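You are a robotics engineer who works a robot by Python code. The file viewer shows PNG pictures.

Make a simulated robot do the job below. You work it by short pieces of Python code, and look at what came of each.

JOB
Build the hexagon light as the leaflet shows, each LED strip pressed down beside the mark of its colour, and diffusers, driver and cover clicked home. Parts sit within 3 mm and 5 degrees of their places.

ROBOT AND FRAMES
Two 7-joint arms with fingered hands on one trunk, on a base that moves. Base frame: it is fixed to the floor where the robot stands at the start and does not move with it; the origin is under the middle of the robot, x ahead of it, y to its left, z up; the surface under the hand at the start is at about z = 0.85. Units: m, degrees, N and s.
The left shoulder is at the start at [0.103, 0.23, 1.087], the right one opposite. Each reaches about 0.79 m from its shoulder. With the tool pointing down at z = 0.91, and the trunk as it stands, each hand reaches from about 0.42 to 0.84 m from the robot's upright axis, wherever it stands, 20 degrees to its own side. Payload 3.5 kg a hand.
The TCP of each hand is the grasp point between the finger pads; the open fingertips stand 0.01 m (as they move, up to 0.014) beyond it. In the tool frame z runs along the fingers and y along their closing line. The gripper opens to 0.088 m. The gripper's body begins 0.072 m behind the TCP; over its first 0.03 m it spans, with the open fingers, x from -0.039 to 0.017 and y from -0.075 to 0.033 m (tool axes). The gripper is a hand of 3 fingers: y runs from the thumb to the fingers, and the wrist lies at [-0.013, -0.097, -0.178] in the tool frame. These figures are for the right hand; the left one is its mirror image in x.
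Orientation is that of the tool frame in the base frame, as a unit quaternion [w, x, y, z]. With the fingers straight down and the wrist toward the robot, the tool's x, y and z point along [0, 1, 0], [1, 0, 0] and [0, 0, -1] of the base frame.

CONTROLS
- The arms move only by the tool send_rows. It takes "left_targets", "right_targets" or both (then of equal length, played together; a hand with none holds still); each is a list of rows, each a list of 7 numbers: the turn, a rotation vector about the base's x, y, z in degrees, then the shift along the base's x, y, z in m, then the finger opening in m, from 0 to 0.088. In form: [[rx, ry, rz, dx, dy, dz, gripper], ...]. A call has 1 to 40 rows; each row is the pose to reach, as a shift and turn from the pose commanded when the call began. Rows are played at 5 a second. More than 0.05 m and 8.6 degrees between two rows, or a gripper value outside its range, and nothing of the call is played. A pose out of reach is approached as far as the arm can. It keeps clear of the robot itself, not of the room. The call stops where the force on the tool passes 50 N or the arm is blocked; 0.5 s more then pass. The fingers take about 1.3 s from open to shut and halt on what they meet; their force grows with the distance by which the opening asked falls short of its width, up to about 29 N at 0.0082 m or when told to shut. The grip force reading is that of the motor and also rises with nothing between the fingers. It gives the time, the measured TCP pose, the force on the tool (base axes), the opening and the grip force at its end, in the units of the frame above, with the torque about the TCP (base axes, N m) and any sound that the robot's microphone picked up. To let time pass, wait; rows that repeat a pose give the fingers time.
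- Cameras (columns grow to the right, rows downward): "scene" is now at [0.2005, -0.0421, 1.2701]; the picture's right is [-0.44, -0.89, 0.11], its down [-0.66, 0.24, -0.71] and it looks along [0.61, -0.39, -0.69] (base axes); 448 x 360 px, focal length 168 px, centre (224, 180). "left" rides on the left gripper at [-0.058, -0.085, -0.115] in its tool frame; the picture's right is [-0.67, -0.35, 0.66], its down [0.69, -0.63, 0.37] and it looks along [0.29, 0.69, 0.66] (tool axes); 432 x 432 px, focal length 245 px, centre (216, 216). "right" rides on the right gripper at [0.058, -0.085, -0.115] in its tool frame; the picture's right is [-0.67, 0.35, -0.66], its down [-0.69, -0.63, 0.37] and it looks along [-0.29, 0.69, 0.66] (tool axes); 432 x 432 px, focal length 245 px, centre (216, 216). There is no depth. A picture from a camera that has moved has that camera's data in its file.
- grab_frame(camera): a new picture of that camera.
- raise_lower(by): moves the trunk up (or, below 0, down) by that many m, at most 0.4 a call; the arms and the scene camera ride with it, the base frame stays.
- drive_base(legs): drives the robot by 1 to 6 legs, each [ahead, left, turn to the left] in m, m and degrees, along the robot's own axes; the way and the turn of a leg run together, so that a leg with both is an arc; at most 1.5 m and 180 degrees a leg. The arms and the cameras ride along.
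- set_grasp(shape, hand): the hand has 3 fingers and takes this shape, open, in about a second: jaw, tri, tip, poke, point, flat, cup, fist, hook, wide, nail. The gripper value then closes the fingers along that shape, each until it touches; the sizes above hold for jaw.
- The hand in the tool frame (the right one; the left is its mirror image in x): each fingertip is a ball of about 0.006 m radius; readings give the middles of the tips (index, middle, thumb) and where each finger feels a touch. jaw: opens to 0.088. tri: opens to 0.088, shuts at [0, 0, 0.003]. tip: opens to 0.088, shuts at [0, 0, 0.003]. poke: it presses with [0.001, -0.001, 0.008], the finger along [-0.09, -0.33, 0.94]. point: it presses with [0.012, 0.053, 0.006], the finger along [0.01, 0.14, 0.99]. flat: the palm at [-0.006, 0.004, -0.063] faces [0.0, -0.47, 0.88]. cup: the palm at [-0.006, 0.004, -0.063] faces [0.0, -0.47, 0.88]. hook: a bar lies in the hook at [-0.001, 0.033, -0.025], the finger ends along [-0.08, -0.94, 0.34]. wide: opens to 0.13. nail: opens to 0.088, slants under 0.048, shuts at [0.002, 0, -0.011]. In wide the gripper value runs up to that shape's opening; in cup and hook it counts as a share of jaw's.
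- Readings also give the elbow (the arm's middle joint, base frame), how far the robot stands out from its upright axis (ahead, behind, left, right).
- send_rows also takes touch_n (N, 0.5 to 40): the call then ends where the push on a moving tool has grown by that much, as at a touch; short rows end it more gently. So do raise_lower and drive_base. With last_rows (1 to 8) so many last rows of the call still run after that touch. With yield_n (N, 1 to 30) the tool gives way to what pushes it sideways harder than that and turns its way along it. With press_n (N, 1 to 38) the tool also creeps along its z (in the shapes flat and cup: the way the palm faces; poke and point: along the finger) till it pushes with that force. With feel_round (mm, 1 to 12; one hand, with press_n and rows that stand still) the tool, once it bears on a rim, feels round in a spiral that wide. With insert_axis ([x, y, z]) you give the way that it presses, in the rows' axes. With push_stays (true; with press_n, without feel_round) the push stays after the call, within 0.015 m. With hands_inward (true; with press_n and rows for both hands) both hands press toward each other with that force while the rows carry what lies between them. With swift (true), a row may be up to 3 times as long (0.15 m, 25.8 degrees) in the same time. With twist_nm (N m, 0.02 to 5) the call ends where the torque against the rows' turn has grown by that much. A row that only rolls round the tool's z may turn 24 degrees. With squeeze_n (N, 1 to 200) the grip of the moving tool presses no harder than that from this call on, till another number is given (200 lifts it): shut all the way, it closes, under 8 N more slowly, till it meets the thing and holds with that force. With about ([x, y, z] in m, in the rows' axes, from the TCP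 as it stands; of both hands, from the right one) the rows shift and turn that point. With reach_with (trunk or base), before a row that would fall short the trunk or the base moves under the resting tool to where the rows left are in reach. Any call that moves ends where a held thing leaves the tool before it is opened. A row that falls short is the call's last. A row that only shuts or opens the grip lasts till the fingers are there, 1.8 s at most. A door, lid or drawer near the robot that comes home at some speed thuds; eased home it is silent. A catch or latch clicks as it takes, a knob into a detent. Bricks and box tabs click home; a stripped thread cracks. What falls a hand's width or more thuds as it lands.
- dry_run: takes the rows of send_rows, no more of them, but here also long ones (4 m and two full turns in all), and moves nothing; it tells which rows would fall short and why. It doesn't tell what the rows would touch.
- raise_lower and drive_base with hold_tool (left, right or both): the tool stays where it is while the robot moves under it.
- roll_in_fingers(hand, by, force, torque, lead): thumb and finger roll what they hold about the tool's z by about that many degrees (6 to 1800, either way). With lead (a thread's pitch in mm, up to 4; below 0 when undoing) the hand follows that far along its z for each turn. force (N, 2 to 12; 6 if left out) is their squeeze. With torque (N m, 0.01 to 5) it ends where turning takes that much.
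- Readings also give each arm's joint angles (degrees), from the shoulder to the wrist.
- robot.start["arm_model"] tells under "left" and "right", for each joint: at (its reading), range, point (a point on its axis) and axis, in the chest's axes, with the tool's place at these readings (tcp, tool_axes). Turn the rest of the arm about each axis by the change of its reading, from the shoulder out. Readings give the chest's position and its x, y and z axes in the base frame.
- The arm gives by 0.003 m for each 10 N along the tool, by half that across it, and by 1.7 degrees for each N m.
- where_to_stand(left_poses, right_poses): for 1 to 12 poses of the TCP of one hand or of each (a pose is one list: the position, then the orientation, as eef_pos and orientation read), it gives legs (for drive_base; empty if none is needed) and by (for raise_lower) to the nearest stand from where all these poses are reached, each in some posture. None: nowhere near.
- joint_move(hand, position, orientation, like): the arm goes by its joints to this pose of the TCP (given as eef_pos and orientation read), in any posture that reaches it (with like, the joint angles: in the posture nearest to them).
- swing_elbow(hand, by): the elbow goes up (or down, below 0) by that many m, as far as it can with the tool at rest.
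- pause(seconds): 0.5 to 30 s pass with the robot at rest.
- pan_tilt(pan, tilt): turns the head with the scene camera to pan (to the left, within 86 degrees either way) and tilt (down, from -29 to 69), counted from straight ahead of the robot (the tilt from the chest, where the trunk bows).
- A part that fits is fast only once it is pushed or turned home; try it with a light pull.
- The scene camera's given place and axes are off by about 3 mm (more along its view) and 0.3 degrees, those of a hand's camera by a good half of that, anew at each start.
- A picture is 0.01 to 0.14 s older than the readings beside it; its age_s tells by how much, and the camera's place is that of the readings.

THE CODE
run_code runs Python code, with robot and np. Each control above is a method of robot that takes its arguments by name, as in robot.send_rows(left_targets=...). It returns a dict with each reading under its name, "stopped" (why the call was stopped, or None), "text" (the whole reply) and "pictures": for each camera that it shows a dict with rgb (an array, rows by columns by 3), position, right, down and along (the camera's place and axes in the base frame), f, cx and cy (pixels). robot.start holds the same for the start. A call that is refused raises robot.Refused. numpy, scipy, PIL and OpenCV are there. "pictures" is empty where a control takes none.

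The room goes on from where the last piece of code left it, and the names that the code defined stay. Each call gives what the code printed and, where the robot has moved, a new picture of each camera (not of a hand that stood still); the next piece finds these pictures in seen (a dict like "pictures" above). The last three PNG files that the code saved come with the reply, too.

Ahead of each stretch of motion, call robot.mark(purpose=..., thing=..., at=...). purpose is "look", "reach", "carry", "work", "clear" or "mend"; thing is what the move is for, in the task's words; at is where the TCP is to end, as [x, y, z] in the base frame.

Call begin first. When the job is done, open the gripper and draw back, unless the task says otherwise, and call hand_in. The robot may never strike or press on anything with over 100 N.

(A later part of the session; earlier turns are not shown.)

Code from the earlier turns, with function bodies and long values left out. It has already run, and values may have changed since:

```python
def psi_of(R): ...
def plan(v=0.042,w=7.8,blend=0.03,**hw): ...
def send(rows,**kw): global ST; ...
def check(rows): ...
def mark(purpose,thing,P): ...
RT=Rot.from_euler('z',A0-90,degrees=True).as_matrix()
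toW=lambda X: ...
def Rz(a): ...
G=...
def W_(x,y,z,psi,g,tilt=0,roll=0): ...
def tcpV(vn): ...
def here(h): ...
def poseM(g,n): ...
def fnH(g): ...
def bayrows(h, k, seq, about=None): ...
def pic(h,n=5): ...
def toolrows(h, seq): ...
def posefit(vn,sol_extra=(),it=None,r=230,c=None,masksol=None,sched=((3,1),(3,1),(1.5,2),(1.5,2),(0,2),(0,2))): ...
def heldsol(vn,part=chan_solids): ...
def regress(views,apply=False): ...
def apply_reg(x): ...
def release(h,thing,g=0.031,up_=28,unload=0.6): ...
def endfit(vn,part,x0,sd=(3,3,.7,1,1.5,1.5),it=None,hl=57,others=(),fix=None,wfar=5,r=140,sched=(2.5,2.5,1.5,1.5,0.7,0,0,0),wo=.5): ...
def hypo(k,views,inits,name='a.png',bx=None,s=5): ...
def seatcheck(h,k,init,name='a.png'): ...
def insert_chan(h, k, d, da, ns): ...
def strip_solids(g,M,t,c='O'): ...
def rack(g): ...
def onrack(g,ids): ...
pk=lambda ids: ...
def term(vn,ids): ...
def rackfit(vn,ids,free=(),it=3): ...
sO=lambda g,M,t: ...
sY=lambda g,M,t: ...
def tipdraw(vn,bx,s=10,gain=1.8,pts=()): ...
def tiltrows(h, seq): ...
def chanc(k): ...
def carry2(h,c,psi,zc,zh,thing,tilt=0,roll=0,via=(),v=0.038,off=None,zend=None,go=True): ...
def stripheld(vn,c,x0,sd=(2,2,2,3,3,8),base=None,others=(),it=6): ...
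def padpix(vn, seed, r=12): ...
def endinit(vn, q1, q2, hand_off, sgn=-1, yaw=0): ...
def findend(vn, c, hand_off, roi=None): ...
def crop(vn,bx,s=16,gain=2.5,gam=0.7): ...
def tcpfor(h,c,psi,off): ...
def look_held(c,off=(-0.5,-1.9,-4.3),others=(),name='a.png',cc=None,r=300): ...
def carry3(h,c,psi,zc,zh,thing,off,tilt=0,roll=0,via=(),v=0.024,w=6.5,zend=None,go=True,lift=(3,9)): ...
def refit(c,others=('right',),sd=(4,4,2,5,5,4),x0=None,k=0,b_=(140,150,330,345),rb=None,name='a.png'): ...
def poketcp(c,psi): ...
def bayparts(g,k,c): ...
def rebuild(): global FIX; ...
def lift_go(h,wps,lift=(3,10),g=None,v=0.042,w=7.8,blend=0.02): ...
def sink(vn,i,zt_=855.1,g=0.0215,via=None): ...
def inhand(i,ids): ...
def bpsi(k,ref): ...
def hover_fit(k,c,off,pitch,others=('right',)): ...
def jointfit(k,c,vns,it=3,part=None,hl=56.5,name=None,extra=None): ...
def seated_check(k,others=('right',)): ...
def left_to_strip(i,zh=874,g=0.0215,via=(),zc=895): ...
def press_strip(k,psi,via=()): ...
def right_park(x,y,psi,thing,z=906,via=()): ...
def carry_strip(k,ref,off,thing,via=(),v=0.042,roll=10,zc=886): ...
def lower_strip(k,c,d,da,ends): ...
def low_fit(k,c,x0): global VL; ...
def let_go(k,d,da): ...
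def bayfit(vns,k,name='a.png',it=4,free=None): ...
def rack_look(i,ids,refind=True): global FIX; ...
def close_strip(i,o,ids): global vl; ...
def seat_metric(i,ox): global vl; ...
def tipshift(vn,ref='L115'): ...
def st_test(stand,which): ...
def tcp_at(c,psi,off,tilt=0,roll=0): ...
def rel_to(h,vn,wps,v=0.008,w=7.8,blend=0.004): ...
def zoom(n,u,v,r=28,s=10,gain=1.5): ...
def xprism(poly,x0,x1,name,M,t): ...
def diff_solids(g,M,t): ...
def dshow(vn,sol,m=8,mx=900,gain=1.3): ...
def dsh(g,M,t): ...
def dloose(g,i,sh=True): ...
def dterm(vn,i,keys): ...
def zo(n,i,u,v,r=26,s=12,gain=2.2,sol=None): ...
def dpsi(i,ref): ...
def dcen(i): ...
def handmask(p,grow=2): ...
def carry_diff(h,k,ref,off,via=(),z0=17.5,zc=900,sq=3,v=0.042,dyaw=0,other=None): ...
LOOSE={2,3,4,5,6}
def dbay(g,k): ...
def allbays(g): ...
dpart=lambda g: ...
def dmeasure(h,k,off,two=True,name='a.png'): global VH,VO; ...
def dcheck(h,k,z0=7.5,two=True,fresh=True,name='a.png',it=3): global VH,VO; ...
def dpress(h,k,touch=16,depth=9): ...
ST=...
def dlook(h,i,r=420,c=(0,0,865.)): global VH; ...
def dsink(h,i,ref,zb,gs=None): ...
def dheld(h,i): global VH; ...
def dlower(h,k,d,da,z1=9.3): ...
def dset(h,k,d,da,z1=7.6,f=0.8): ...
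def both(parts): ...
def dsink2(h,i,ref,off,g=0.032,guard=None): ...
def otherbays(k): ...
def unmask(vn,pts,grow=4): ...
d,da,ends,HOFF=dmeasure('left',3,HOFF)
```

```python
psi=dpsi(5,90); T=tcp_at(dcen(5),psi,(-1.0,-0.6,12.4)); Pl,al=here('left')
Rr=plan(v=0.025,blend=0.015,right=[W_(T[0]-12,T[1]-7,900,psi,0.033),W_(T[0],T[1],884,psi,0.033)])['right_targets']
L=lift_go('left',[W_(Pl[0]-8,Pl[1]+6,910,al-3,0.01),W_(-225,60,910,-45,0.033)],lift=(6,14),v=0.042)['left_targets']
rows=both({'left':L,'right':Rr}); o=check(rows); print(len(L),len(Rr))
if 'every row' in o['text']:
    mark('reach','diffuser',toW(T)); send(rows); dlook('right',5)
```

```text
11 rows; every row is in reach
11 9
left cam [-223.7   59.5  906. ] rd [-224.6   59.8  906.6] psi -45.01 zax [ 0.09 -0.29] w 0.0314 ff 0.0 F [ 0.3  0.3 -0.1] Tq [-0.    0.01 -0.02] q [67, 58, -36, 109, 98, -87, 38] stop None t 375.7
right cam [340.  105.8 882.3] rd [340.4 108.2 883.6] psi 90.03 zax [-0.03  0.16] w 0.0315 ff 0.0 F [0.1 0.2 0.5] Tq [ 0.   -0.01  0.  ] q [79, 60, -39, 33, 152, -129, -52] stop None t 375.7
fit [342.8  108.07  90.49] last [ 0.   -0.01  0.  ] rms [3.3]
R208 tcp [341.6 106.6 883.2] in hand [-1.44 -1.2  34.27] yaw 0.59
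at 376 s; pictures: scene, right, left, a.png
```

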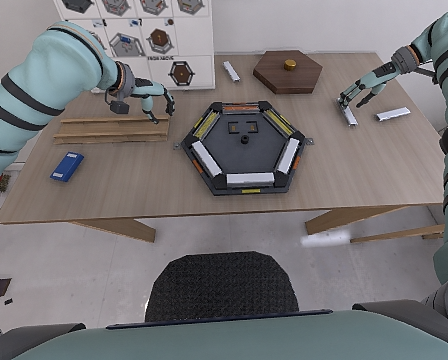

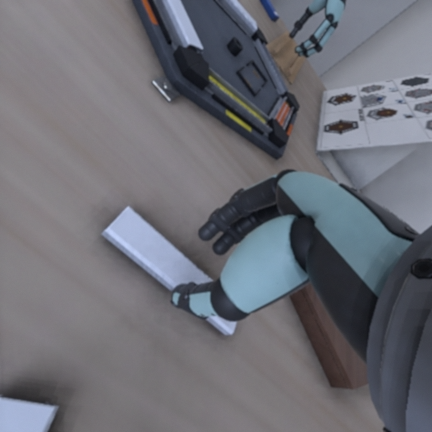

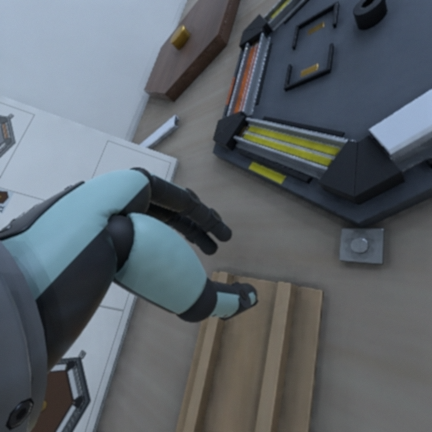

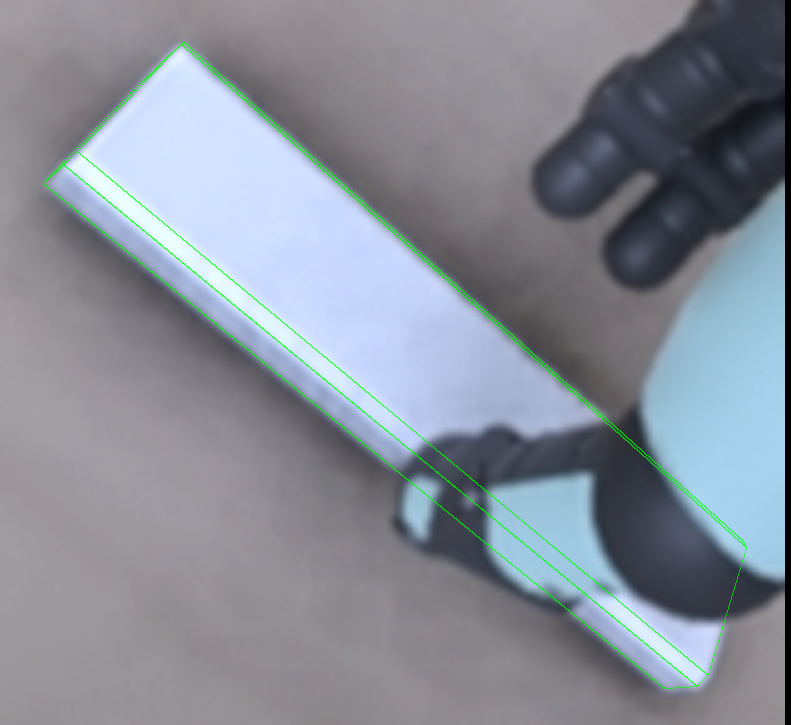

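```python
dsink2('right',5,90,(-0.9,-0.4,11.9),g=0.032); dlook('right',5)
```

```text
5 rows; every row is in reach
right cam [341.4 107.5 861.2] rd [341.3 109.3 860.9] psi 90.44 zax [-0.09 -0.  ] w 0.0314 ff 0.0 F [ 0.3 -0.1 -0.5] Tq [ 0.03 -0.01  0.  ] q [78, 58, -39, 29, 149, -128, -56] stop None t 377.0
[[0.0039, 0.0218, 0.0034], [-0.0089, 0.0213, 0.0031], [-0.0004, -0.0237, 0.0026]]
fit [343.69 108.07  90.56] last [ 0.01 -0.03 -0.  ] rms [3.3]
R209 tcp [343.2 108.  860.8] in hand [-0.1  -0.46 11.95] yaw 0.10
at 377 s; pictures: scene, right, a.png
```

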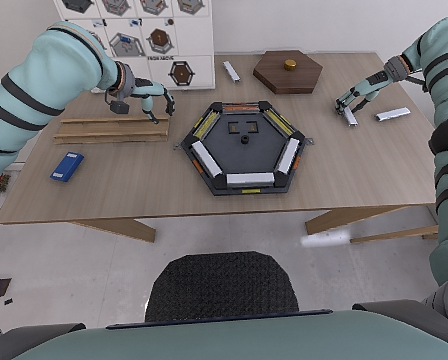

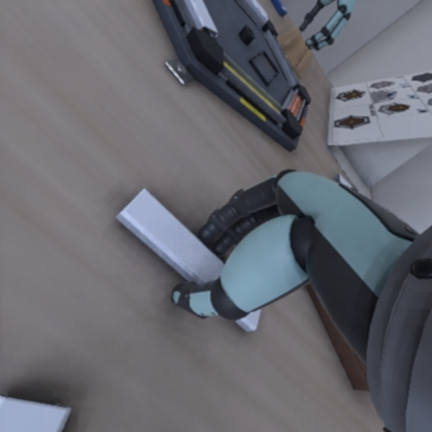

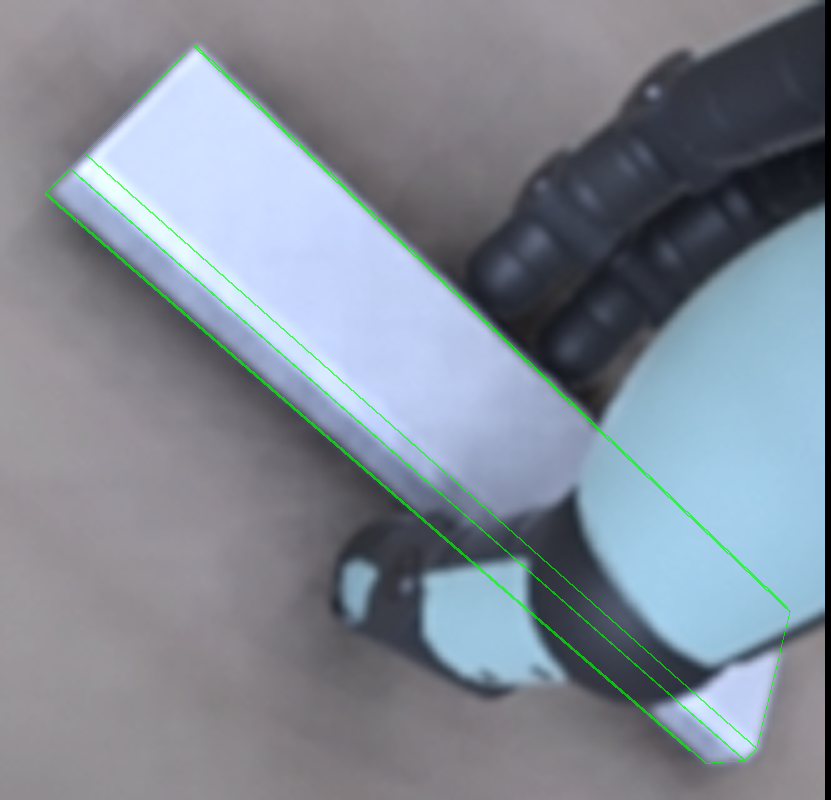

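```python
send(toolrows('right',[(0.3,0,0.2,0.0)]),squeeze_n=3); print(ST['right_fingertips'])
LOOSE.discard(5); HOFF=dheld('right',5)
```

```text
right cam [341.5 107.4 861.3] rd [341.2 109.1 860.9] psi 90.45 zax [-0.09 -0.01] w 0.0197 ff 2.9 F [ 0.1 -0.3  0.5] Tq [ 0.01 -0.01 -0.06] q [78, 58, -39, 29, 149, -128, -56] stop None t 378.2
    {'right_touch': [[0.0046, 0.0114, 0.0022], [-0.009, 0.0106, 0.003], [-0.0002, -0.0131, 0.0034]]}
[[0.0049, 0.0162, 0.0026], [-0.0096, 0.0145, 0.0045], [0.0, -0.0186, 0.003]]
fit [344.06 108.42  88.34] last [ 0.21  0.03 -0.26] rms [4.6]
R210 [343.2 107.8 860.8] in hand [-0.63 -0.84 11.88] yaw -2.11
at 378 s; pictures: scene, right, a.png
```

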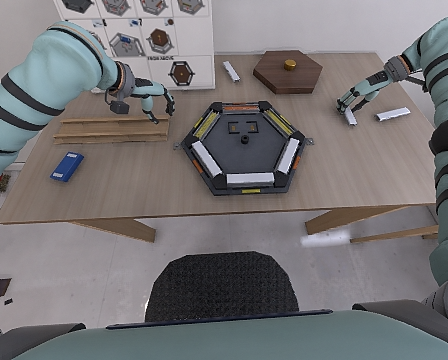

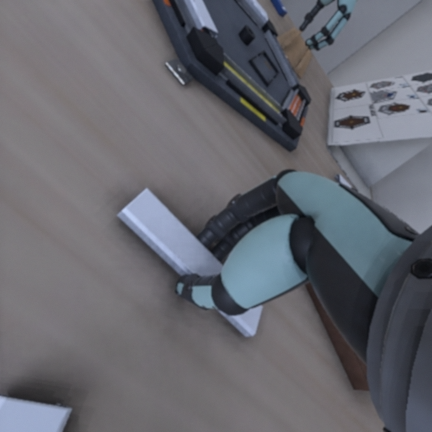

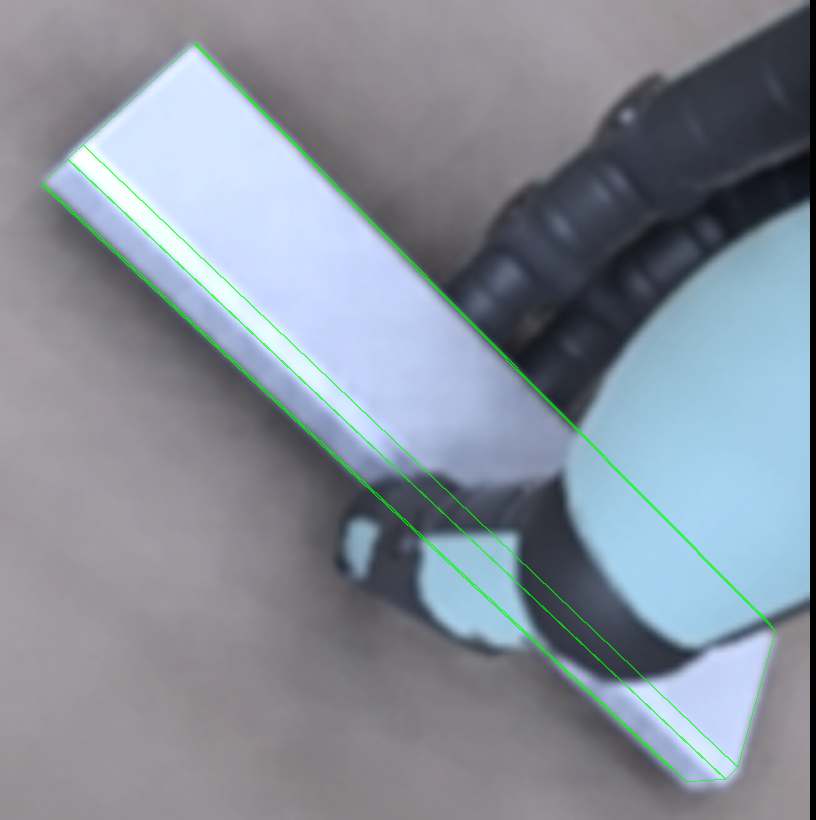

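```python
HY=-2.6
def dmeasure(h,k,off,two=True,name='a.png'):
    global VH,VO,HY
    o_='right' if h=='left' else 'left'; VH=pic(h); P,R=tcpV(VH); ps=psi_of(RT@R)+HY; x=P+R@np.array(off); s0=diff_solids(G,Rz(ps),x)
    posefit(VH,s0); vns=[VH]; P,R=tcpV(VH); x=P+R@np.array(off)
    if two: VO=pic(o_); posefit(VO,s0,c=np.array([0,0,865.]),r=300); vns.append(VO)
    endfit(VH,diff_solids,[*x,ps,0,0],sd=(1.5,1.5,1,2,3,4),wfar=1,others=vns[1:],sched=(2.5,1.5,1.5,0.7,0,0))
    d,da,ends=jointfit(k,None,vns,it=2,part=dpart,hl=56.75,name=name); P,R=tcpV(VH); HY=(G['Ha']-psi_of(RT@R)+90)%180-90
    return d,da,ends,R.T@(poseM(G,'H')[1]-P)
ok=carry_diff('right',5,60,HOFF,z0=20,zc=904,dyaw=HY); print(ok)
if ok: d,da,ends,HOFF=dmeasure('right',5,HOFF+[0,0,.3])
```

```text
16 rows; every row is in reach
right cam [-109.1   62.1  891.5] rd [-108.8   63.   889.5] psi 62.69 zax [ 0.19 -0.37] w 0.0165 ff 3.1 F [-0.4 -0.5  0.2] Tq [0.02 0.01 0.01] q [83, 36, -51, 92, 96, -81, 29] stop None t 382.4
    {'right_touch': [[0.0051, 0.0097, 0.0049], [-0.0096, 0.0113, 0.0036], [-0.0016, -0.0129, 0.003]]}
[[0.005, 0.0147, 0.0045], [-0.0096, 0.0145, 0.0045], [0.0, -0.0186, 0.003]]
True
   in hand [-1.45 -0.96 13.06] yaw -1.46 last [-0.   -0.02 -0.03  0.01  0.01 -0.03] sd [0.08 0.06 0.09 0.07 0.1  0.43]
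  channel [-0.94, -0.16, 0.04] | part vs channel [ 2.34 -0.73 17.28] yaw 1.23 pitch -2.45 roll -1.03 near [-54.35  -1.94  14.85] far [59.02  0.49 19.71] | in hand [-1.52 -1.24 12.87]
at 382 s; pictures: scene, right, a.png
```

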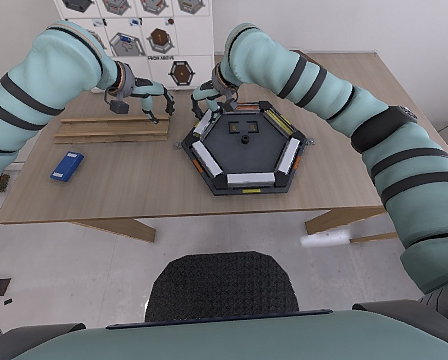

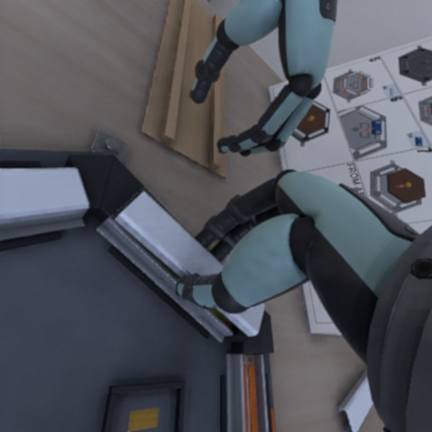

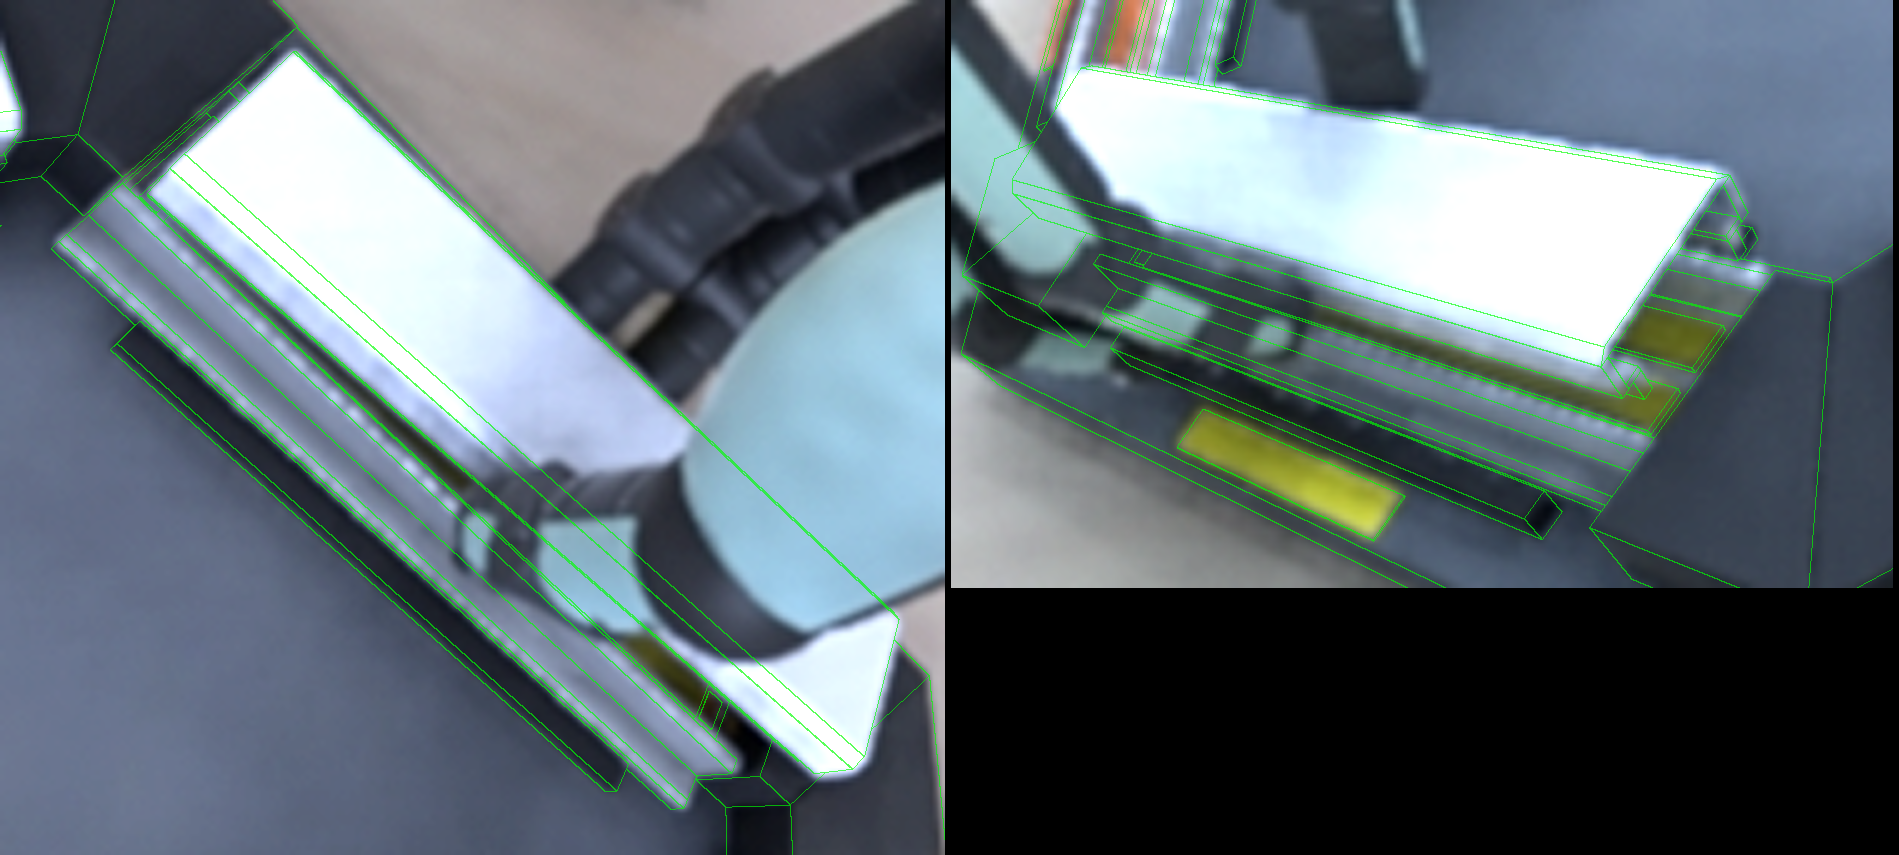

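```python
dlower('right',5,d,da,z1=10.3); d,da,ends,HOFF=dmeasure('right',5,HOFF)
```

```text
shift -1.87 0.73 -6.98 yaw -1.23
right cam [-109.8   60.1  883.6] rd [-110.8   59.9  884.1] psi 61.36 zax [ 0.21 -0.14] w 0.0165 ff 3.0 F [-0.3  0.6  0.3] Tq [-0.   -0.02 -0.02] q [82, 36, -52, 93, 94, -81, 31] stop None t 383.4
    {'right_touch': [[0.0051, 0.0104, 0.004], [-0.0096, 0.011, 0.0046], [-0.0006, -0.013, 0.0031]]}
   in hand [-1.53 -1.94 12.04] yaw -1.67 last [ 0.01  0.01 -0.03 -0.   -0.01 -0.05] sd [0.07 0.06 0.06 0.05 0.06 0.36]
  channel [-1.08, -0.3, -0.02] | part vs channel [ 0.67 -1.03 12.02] yaw -0.16 pitch -2.46 roll -1.14 near [-56.03  -0.87   9.59] far [57.37 -1.19 14.45] | in hand [-1.47 -2.   12.  ]
at 383 s; pictures: scene, right, a.png
```

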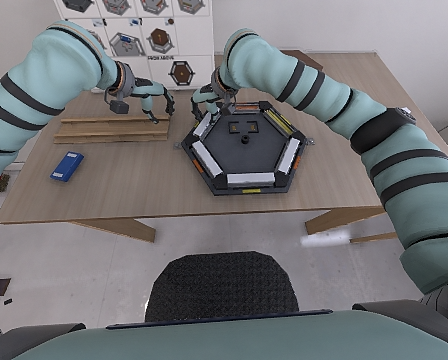

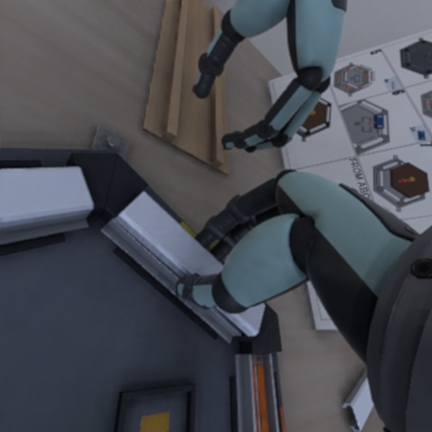

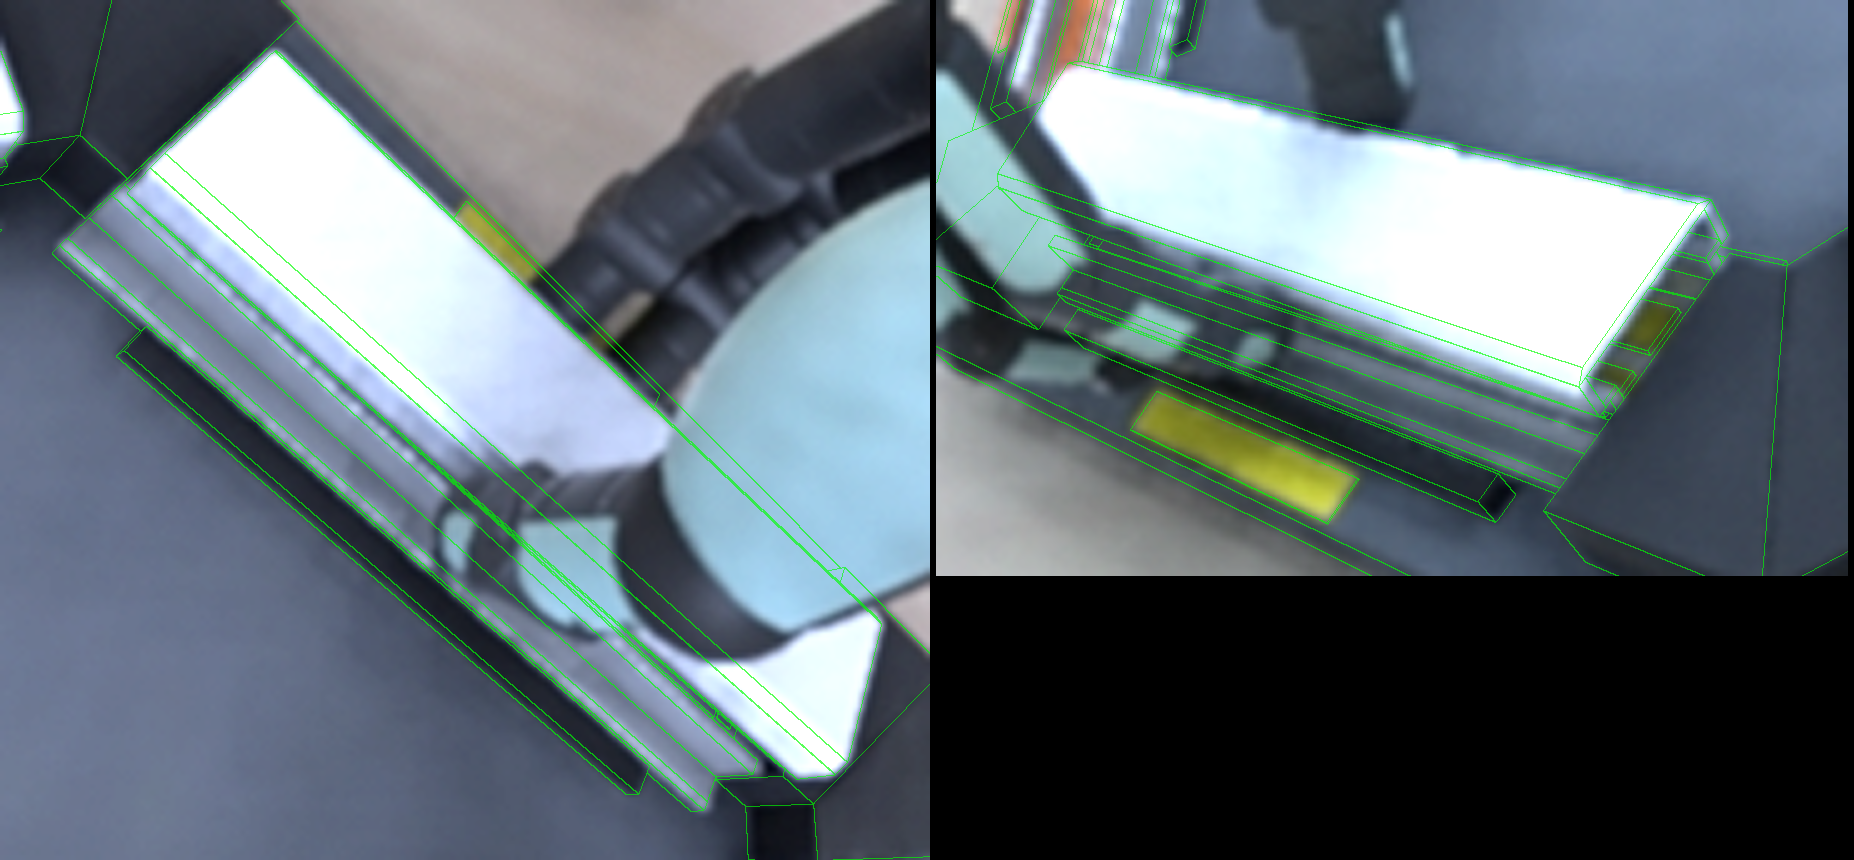

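```python
dset('right',5,np.array([0.6,-0.65,11.5]),0.0,z1=7.9)
```

```text
right cam [-110.5   61.2  881.1] rd [-111.    60.7  881.3] psi 61.34 zax [ 0.22 -0.04] w 0.0326 ff 0.0 F [-0.1 -0.1 -0.6] Tq [ 0.   -0.01 -0.03] q [82, 36, -52, 93, 93, -80, 30] stop None t 385.2
e5x=0.28(0.09) e5y=0.14(0.07) e5z=7.82(0.05) e5a=0.05(0.06) e5p=-0.42(0.05) e5r=-0.00(0.24) b5x=-1.20(0.07) b5y=-0.28(0.05) b5a=0.08(0.05)
rms ['R215 3.5', 'R215 1.8', 'L216 3.4', 'L216 2.7'] last step 0.11
at 385 s; pictures: scene, right, a.png
```

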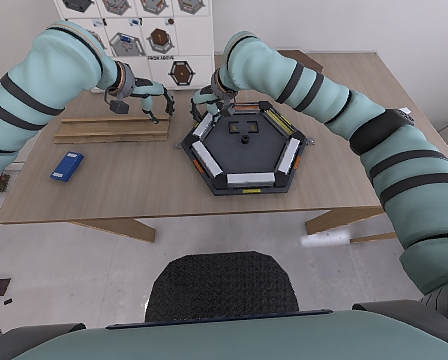

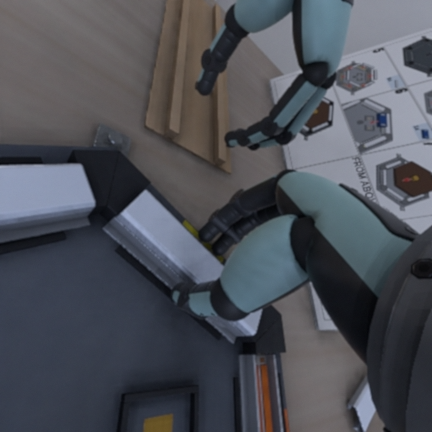

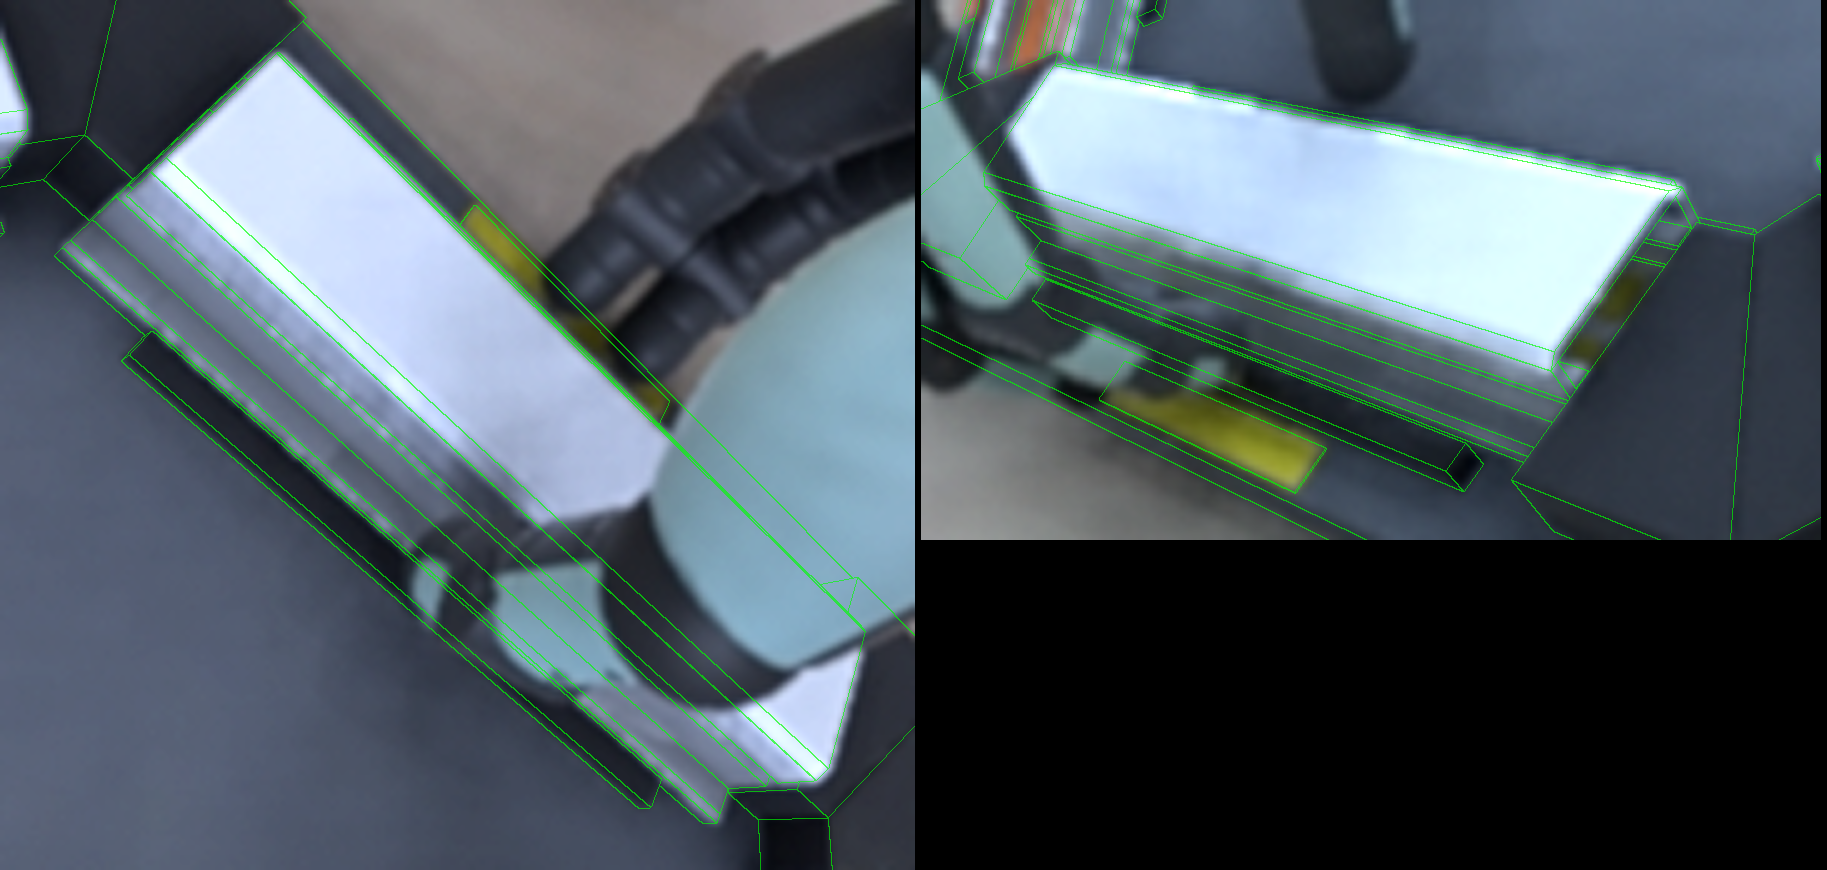

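```python
dpress('right',5); G['e5z']=6.5; dcheck('right',5)
```

```text
up 13.5 shift [-1.2 -0.8]
right cam [-109.2   59.3  895.7] rd [-109.6   60.5  894.2] psi 61.27 zax [ 0.23 -0.08] w 0.0 ff 8.1 F [ 0.3 -0.4 -0.3] Tq [ 0.02 -0.    0.03] q [83, 36, -52, 94, 95, -82, 31] stop None t 387.8
right cam [-111.    57.7  889.4] rd [-111.4   59.4  889.6] psi 61.36 zax [0.02 0.01] w 0.0 ff 7.9 F [ 0.3  0.3 13.8] Tq [-0.04  0.02 -0.03] q [82, 36, -52, 93, 94, -81, 31] stop None t 389.4
    {'right_touch': [[0.0065, 0.0022, 0.0056], None, [0.0009, -0.0024, 0.006]], 'heard': 'snap'}
e5x=-0.12(0.10) e5y=-0.04(0.07) e5z=6.77(0.06) e5a=-0.23(0.06) e5p=-0.82(0.06) e5r=-0.40(0.27) b5x=-1.10(0.08) b5y=-0.24(0.05) b5a=0.04(0.05)
rms ['R217 3.6', 'R217 1.8', 'L218 3.9', 'L218 2.9'] last step 0.07
at 389 s; pictures: scene, right, a.png
```

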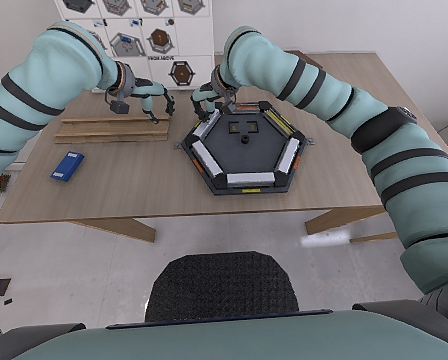

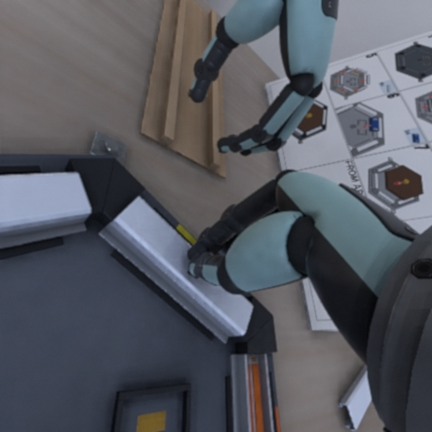

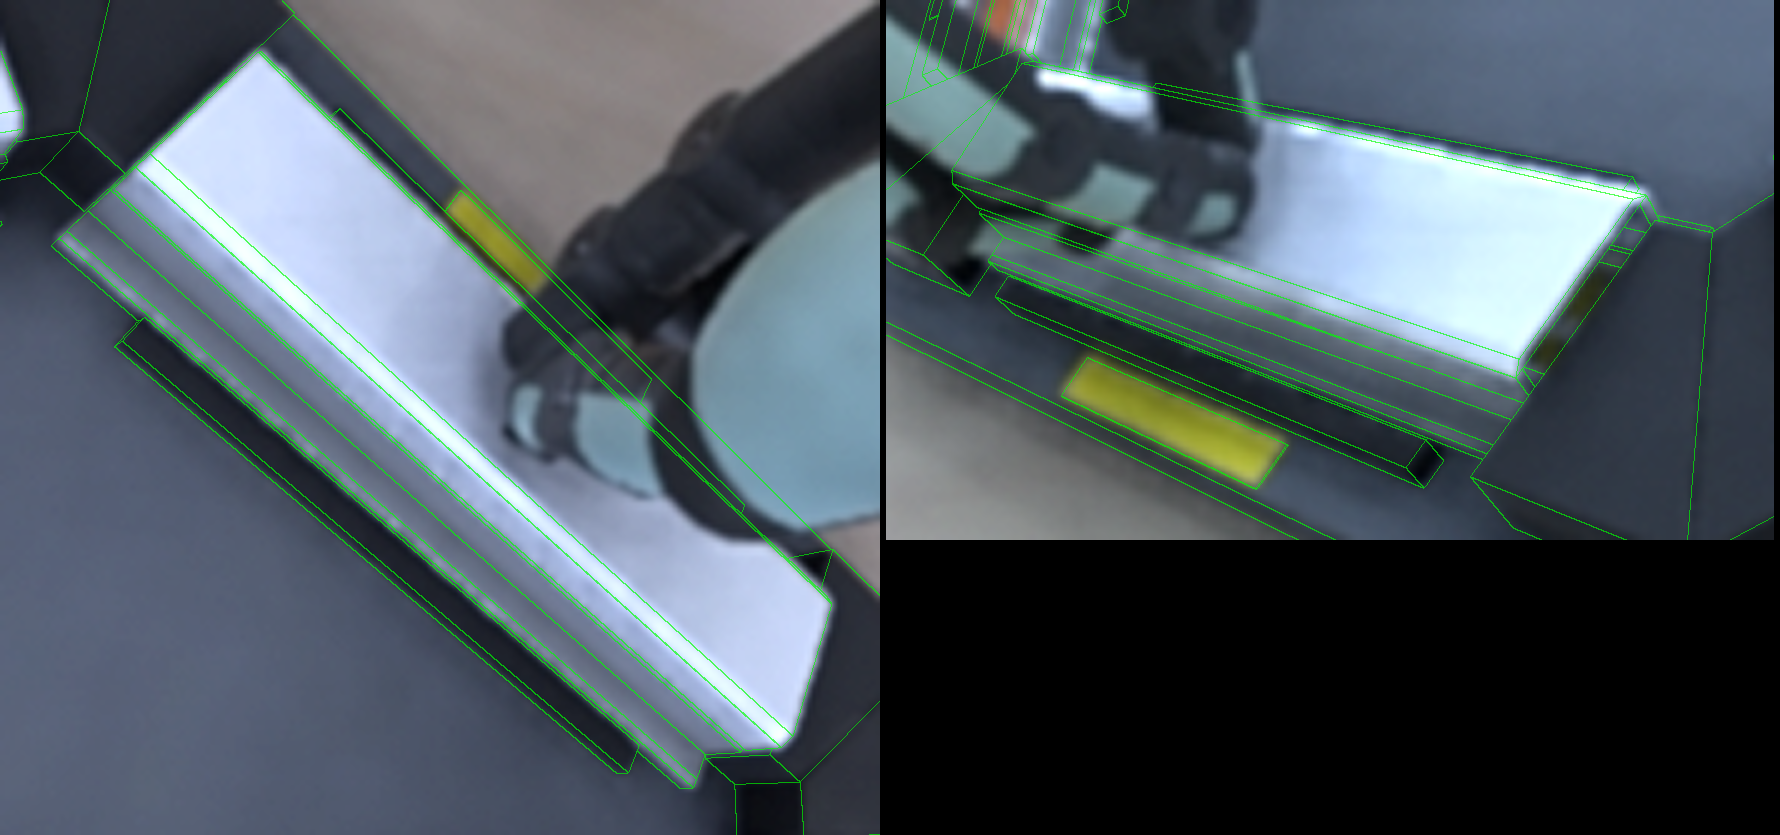

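```python
psi=dpsi(6,15); T=tcp_at(dcen(6),psi,(-1.0,-0.6,12.4)); Pr,ar=here('right')
Rr=lift_go('right',[W_(Pr[0]+10,Pr[1],912,ar-1,0.01),W_(T[0]-16,T[1]-1,906,psi,0.033),W_(T[0],T[1],889,psi,0.033)],lift=(6,14),v=0.043)
o=check(Rr)
if 'every row' in o['text']:
    mark('reach','diffuser',toW(T)); send(Rr); dlook('right',6)
```

```text
18 rows; every row is in reach
right cam [486.3  92.7 884. ] rd [485.7  94.  883.9] psi 13.93 zax [-0.15 -0.5 ] w 0.0326 ff 0.1 F [0.2 0.4 0.5] Tq [-0.01 -0.   -0.01] q [50, 82, -25, 59, 120, -74, -10] stop None t 394.0
fit [486.17  89.87  13.87] last [-0.01 -0.01 -0.  ] rms [3.7]
R219 tcp [486.3  92.7 884. ] in hand [ 0.64 -2.44 35.15] yaw -0.06
at 394 s; pictures: scene, right, a.png
```

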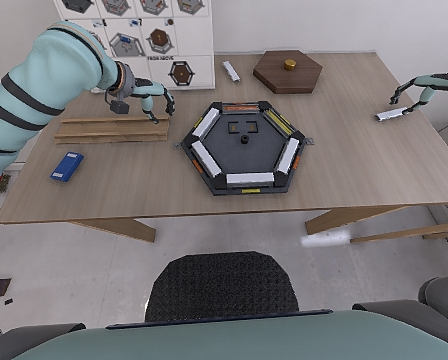

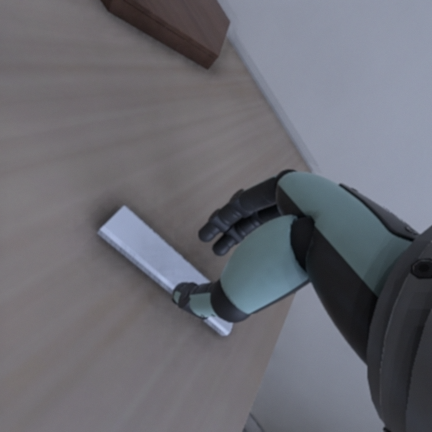

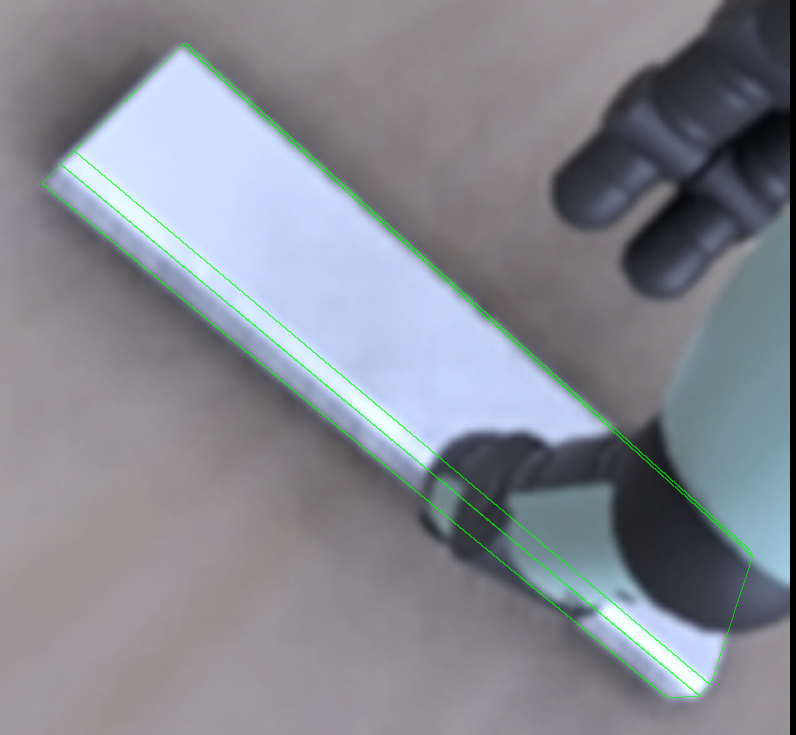

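```python
dsink2('right',6,15,(-0.9,-0.6,12.0),g=0.032); dlook('right',6)
for vn,i in (('R209',5),(VH,6)):
    endfit(vn,dsh,[G['d%dx'%i],G['d%dy'%i],G['zt'],G['d%da'%i],0,0],sd=(2,2,2,2,.3,.3),wfar=1,sched=(1.5,0.7,0,0,0))
```

```text
5 rows; every row is in reach
right cam [484.5  88.9 861.4] rd [484.2  91.8 861.3] psi 14.00 zax [-0.09 -0.01] w 0.0331 ff 0.1 F [-0.6 -0.1  0.2] Tq [-0.01 -0.02  0.01] q [46, 81, -24, 61, 119, -70, -11] stop None t 395.5
[[0.0052, 0.0223, 0.0028], [-0.0099, 0.0222, 0.0028], [0.0003, -0.0225, 0.0023]]
fit [486.3   89.43  14.18] last [0.01 0.01 0.01] rms [3.1]
R220 tcp [484.5  88.9 861.4] in hand [-1.89  0.09 12.47] yaw 0.18
   in hand [-0.21 -0.41 12.1 ] yaw 0.05 last [-0.02 -0.04 -0.04  0.01  0.01 -0.02] sd [0.13 0.14 0.18 0.14 0.19 0.26]
   in hand [-1.95  0.06 12.43] yaw 0.25 last [ 0.02  0.05 -0.05 -0.02 -0.02  0.01] sd [0.1  0.14 0.19 0.16 0.2  0.27]
at 395 s; pictures: scene, right, a.png
```

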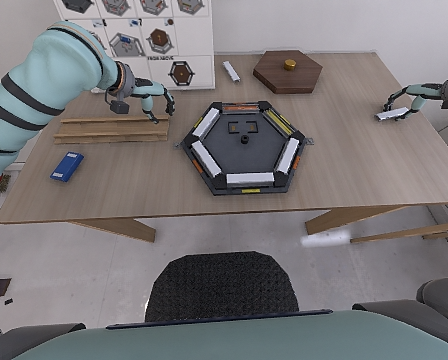

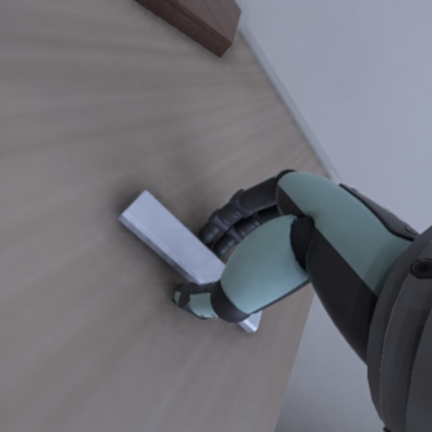

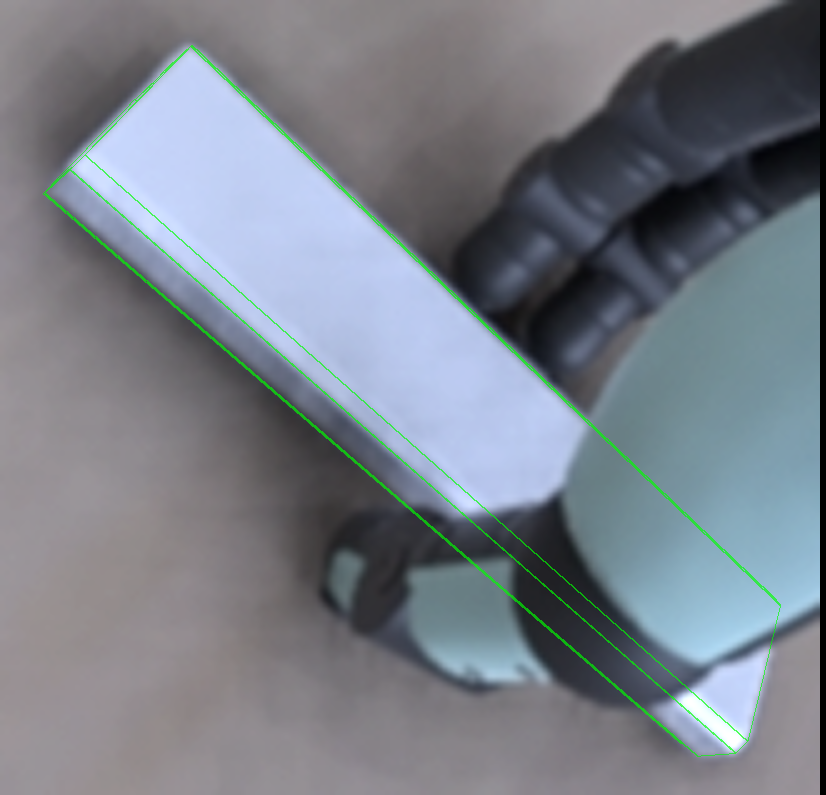

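```python
send(toolrows('right',[(-0.6,0.2,0,0.0)]),squeeze_n=3); print(ST['right_fingertips'])
LOOSE.discard(6); HOFF=dheld('right',6)
endfit(VH,dsh,[G['d6x'],G['d6y'],G['zt'],G['d6a']-1,0,0],sd=(2,2,2,2,.3,.3),wfar=1,sched=(2.5,1.5,0.7,0,0,0)); P,R=tcpV(VH); HY=(G['Ha']-psi_of(RT@R)+90)%180-90; HOFF=R.T@(poseM(G,'H')[1]-P)
```

```text
right cam [486.7  89.7 860.7] rd [485.   91.  860.7] psi 13.95 zax [-0.15  0.06] w 0.0212 ff 2.8 F [-0.1  0.6 -0.2] Tq [-0.02  0.01  0.  ] q [47, 81, -25, 60, 119, -70, -12] stop None t 396.6
    {'right_touch': [[0.0051, 0.0107, 0.0036], [-0.0079, 0.0099, 0.0024], [0.0, -0.0129, 0.0021]]}
[[0.0049, 0.016, 0.0043], [-0.0089, 0.0149, 0.0026], [-0.0001, -0.0192, 0.0023]]
fit [487.93  87.33  12.87] last [ 0.   -0.02 -0.  ] rms [3.8]
R221 [486.7  89.7 860.7] in hand [-0.66 -2.57 11.85] yaw -1.08
   in hand [-0.93 -2.33 12.2 ] yaw -0.86 last [-0.05 -0.06  0.06 -0.02 -0.   -0.02] sd [0.1  0.14 0.18 0.15 0.19 0.27]
at 397 s; pictures: scene, right, a.png
```

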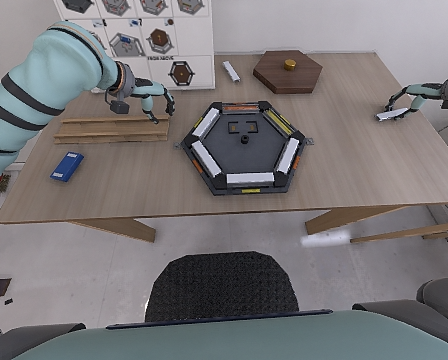

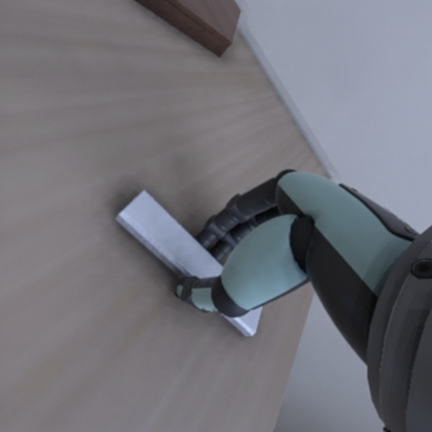

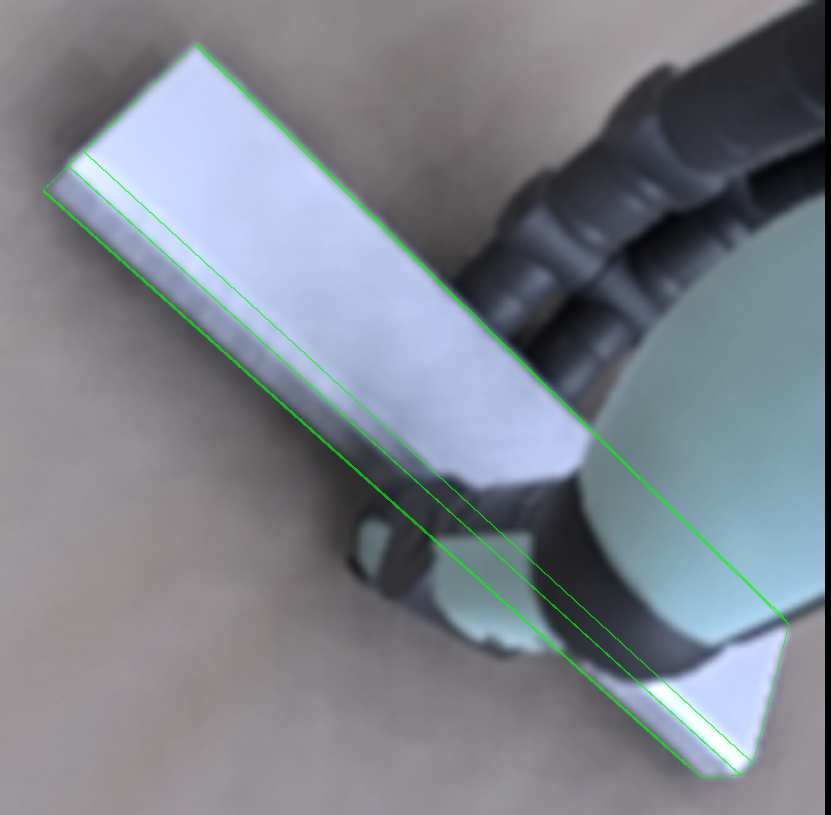

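```python
HY=-1.3; ok=carry_diff('right',0,0,HOFF,z0=21,zc=904,dyaw=HY); print(ok)
if ok: d,da,ends,HOFF=dmeasure('right',0,HOFF+[0,0,.3])
```

```text
17 rows; every row is in reach
right cam [ -1.5 127.5 892.9] rd [ -2.  127.9 892.9] psi 0.58 zax [0.39 0.13] w 0.0195 ff 2.8 F [1.6 0.2 0.1] Tq [-0.04 -0.02 -0.02] q [85, 43, -56, 95, 79, -103, 97] stop None t 401.2
    {'right_touch': [[0.0052, 0.0108, 0.0038], [-0.0088, 0.0109, 0.0038], [-0.0001, -0.0126, 0.0032]]}
[[0.0053, 0.0157, 0.0027], [-0.008, 0.0146, 0.0044], [0.0, -0.0181, 0.003]]
True
   in hand [-0.34 -1.33 12.61] yaw -1.77 last [-0.02  0.04 -0.    0.01 -0.03  0.12] sd [0.08 0.13 0.12 0.1  0.11 0.48]
  channel [-0.13, 0.39, -0.09] | part vs channel [-0.92  1.9  19.97] yaw -0.77 pitch 1.22 roll 2.56 near [-57.65   2.66  21.18] far [55.82  1.13 18.77] | in hand [-0.41 -1.25 12.7 ]
at 401 s; pictures: scene, right, a.png
```

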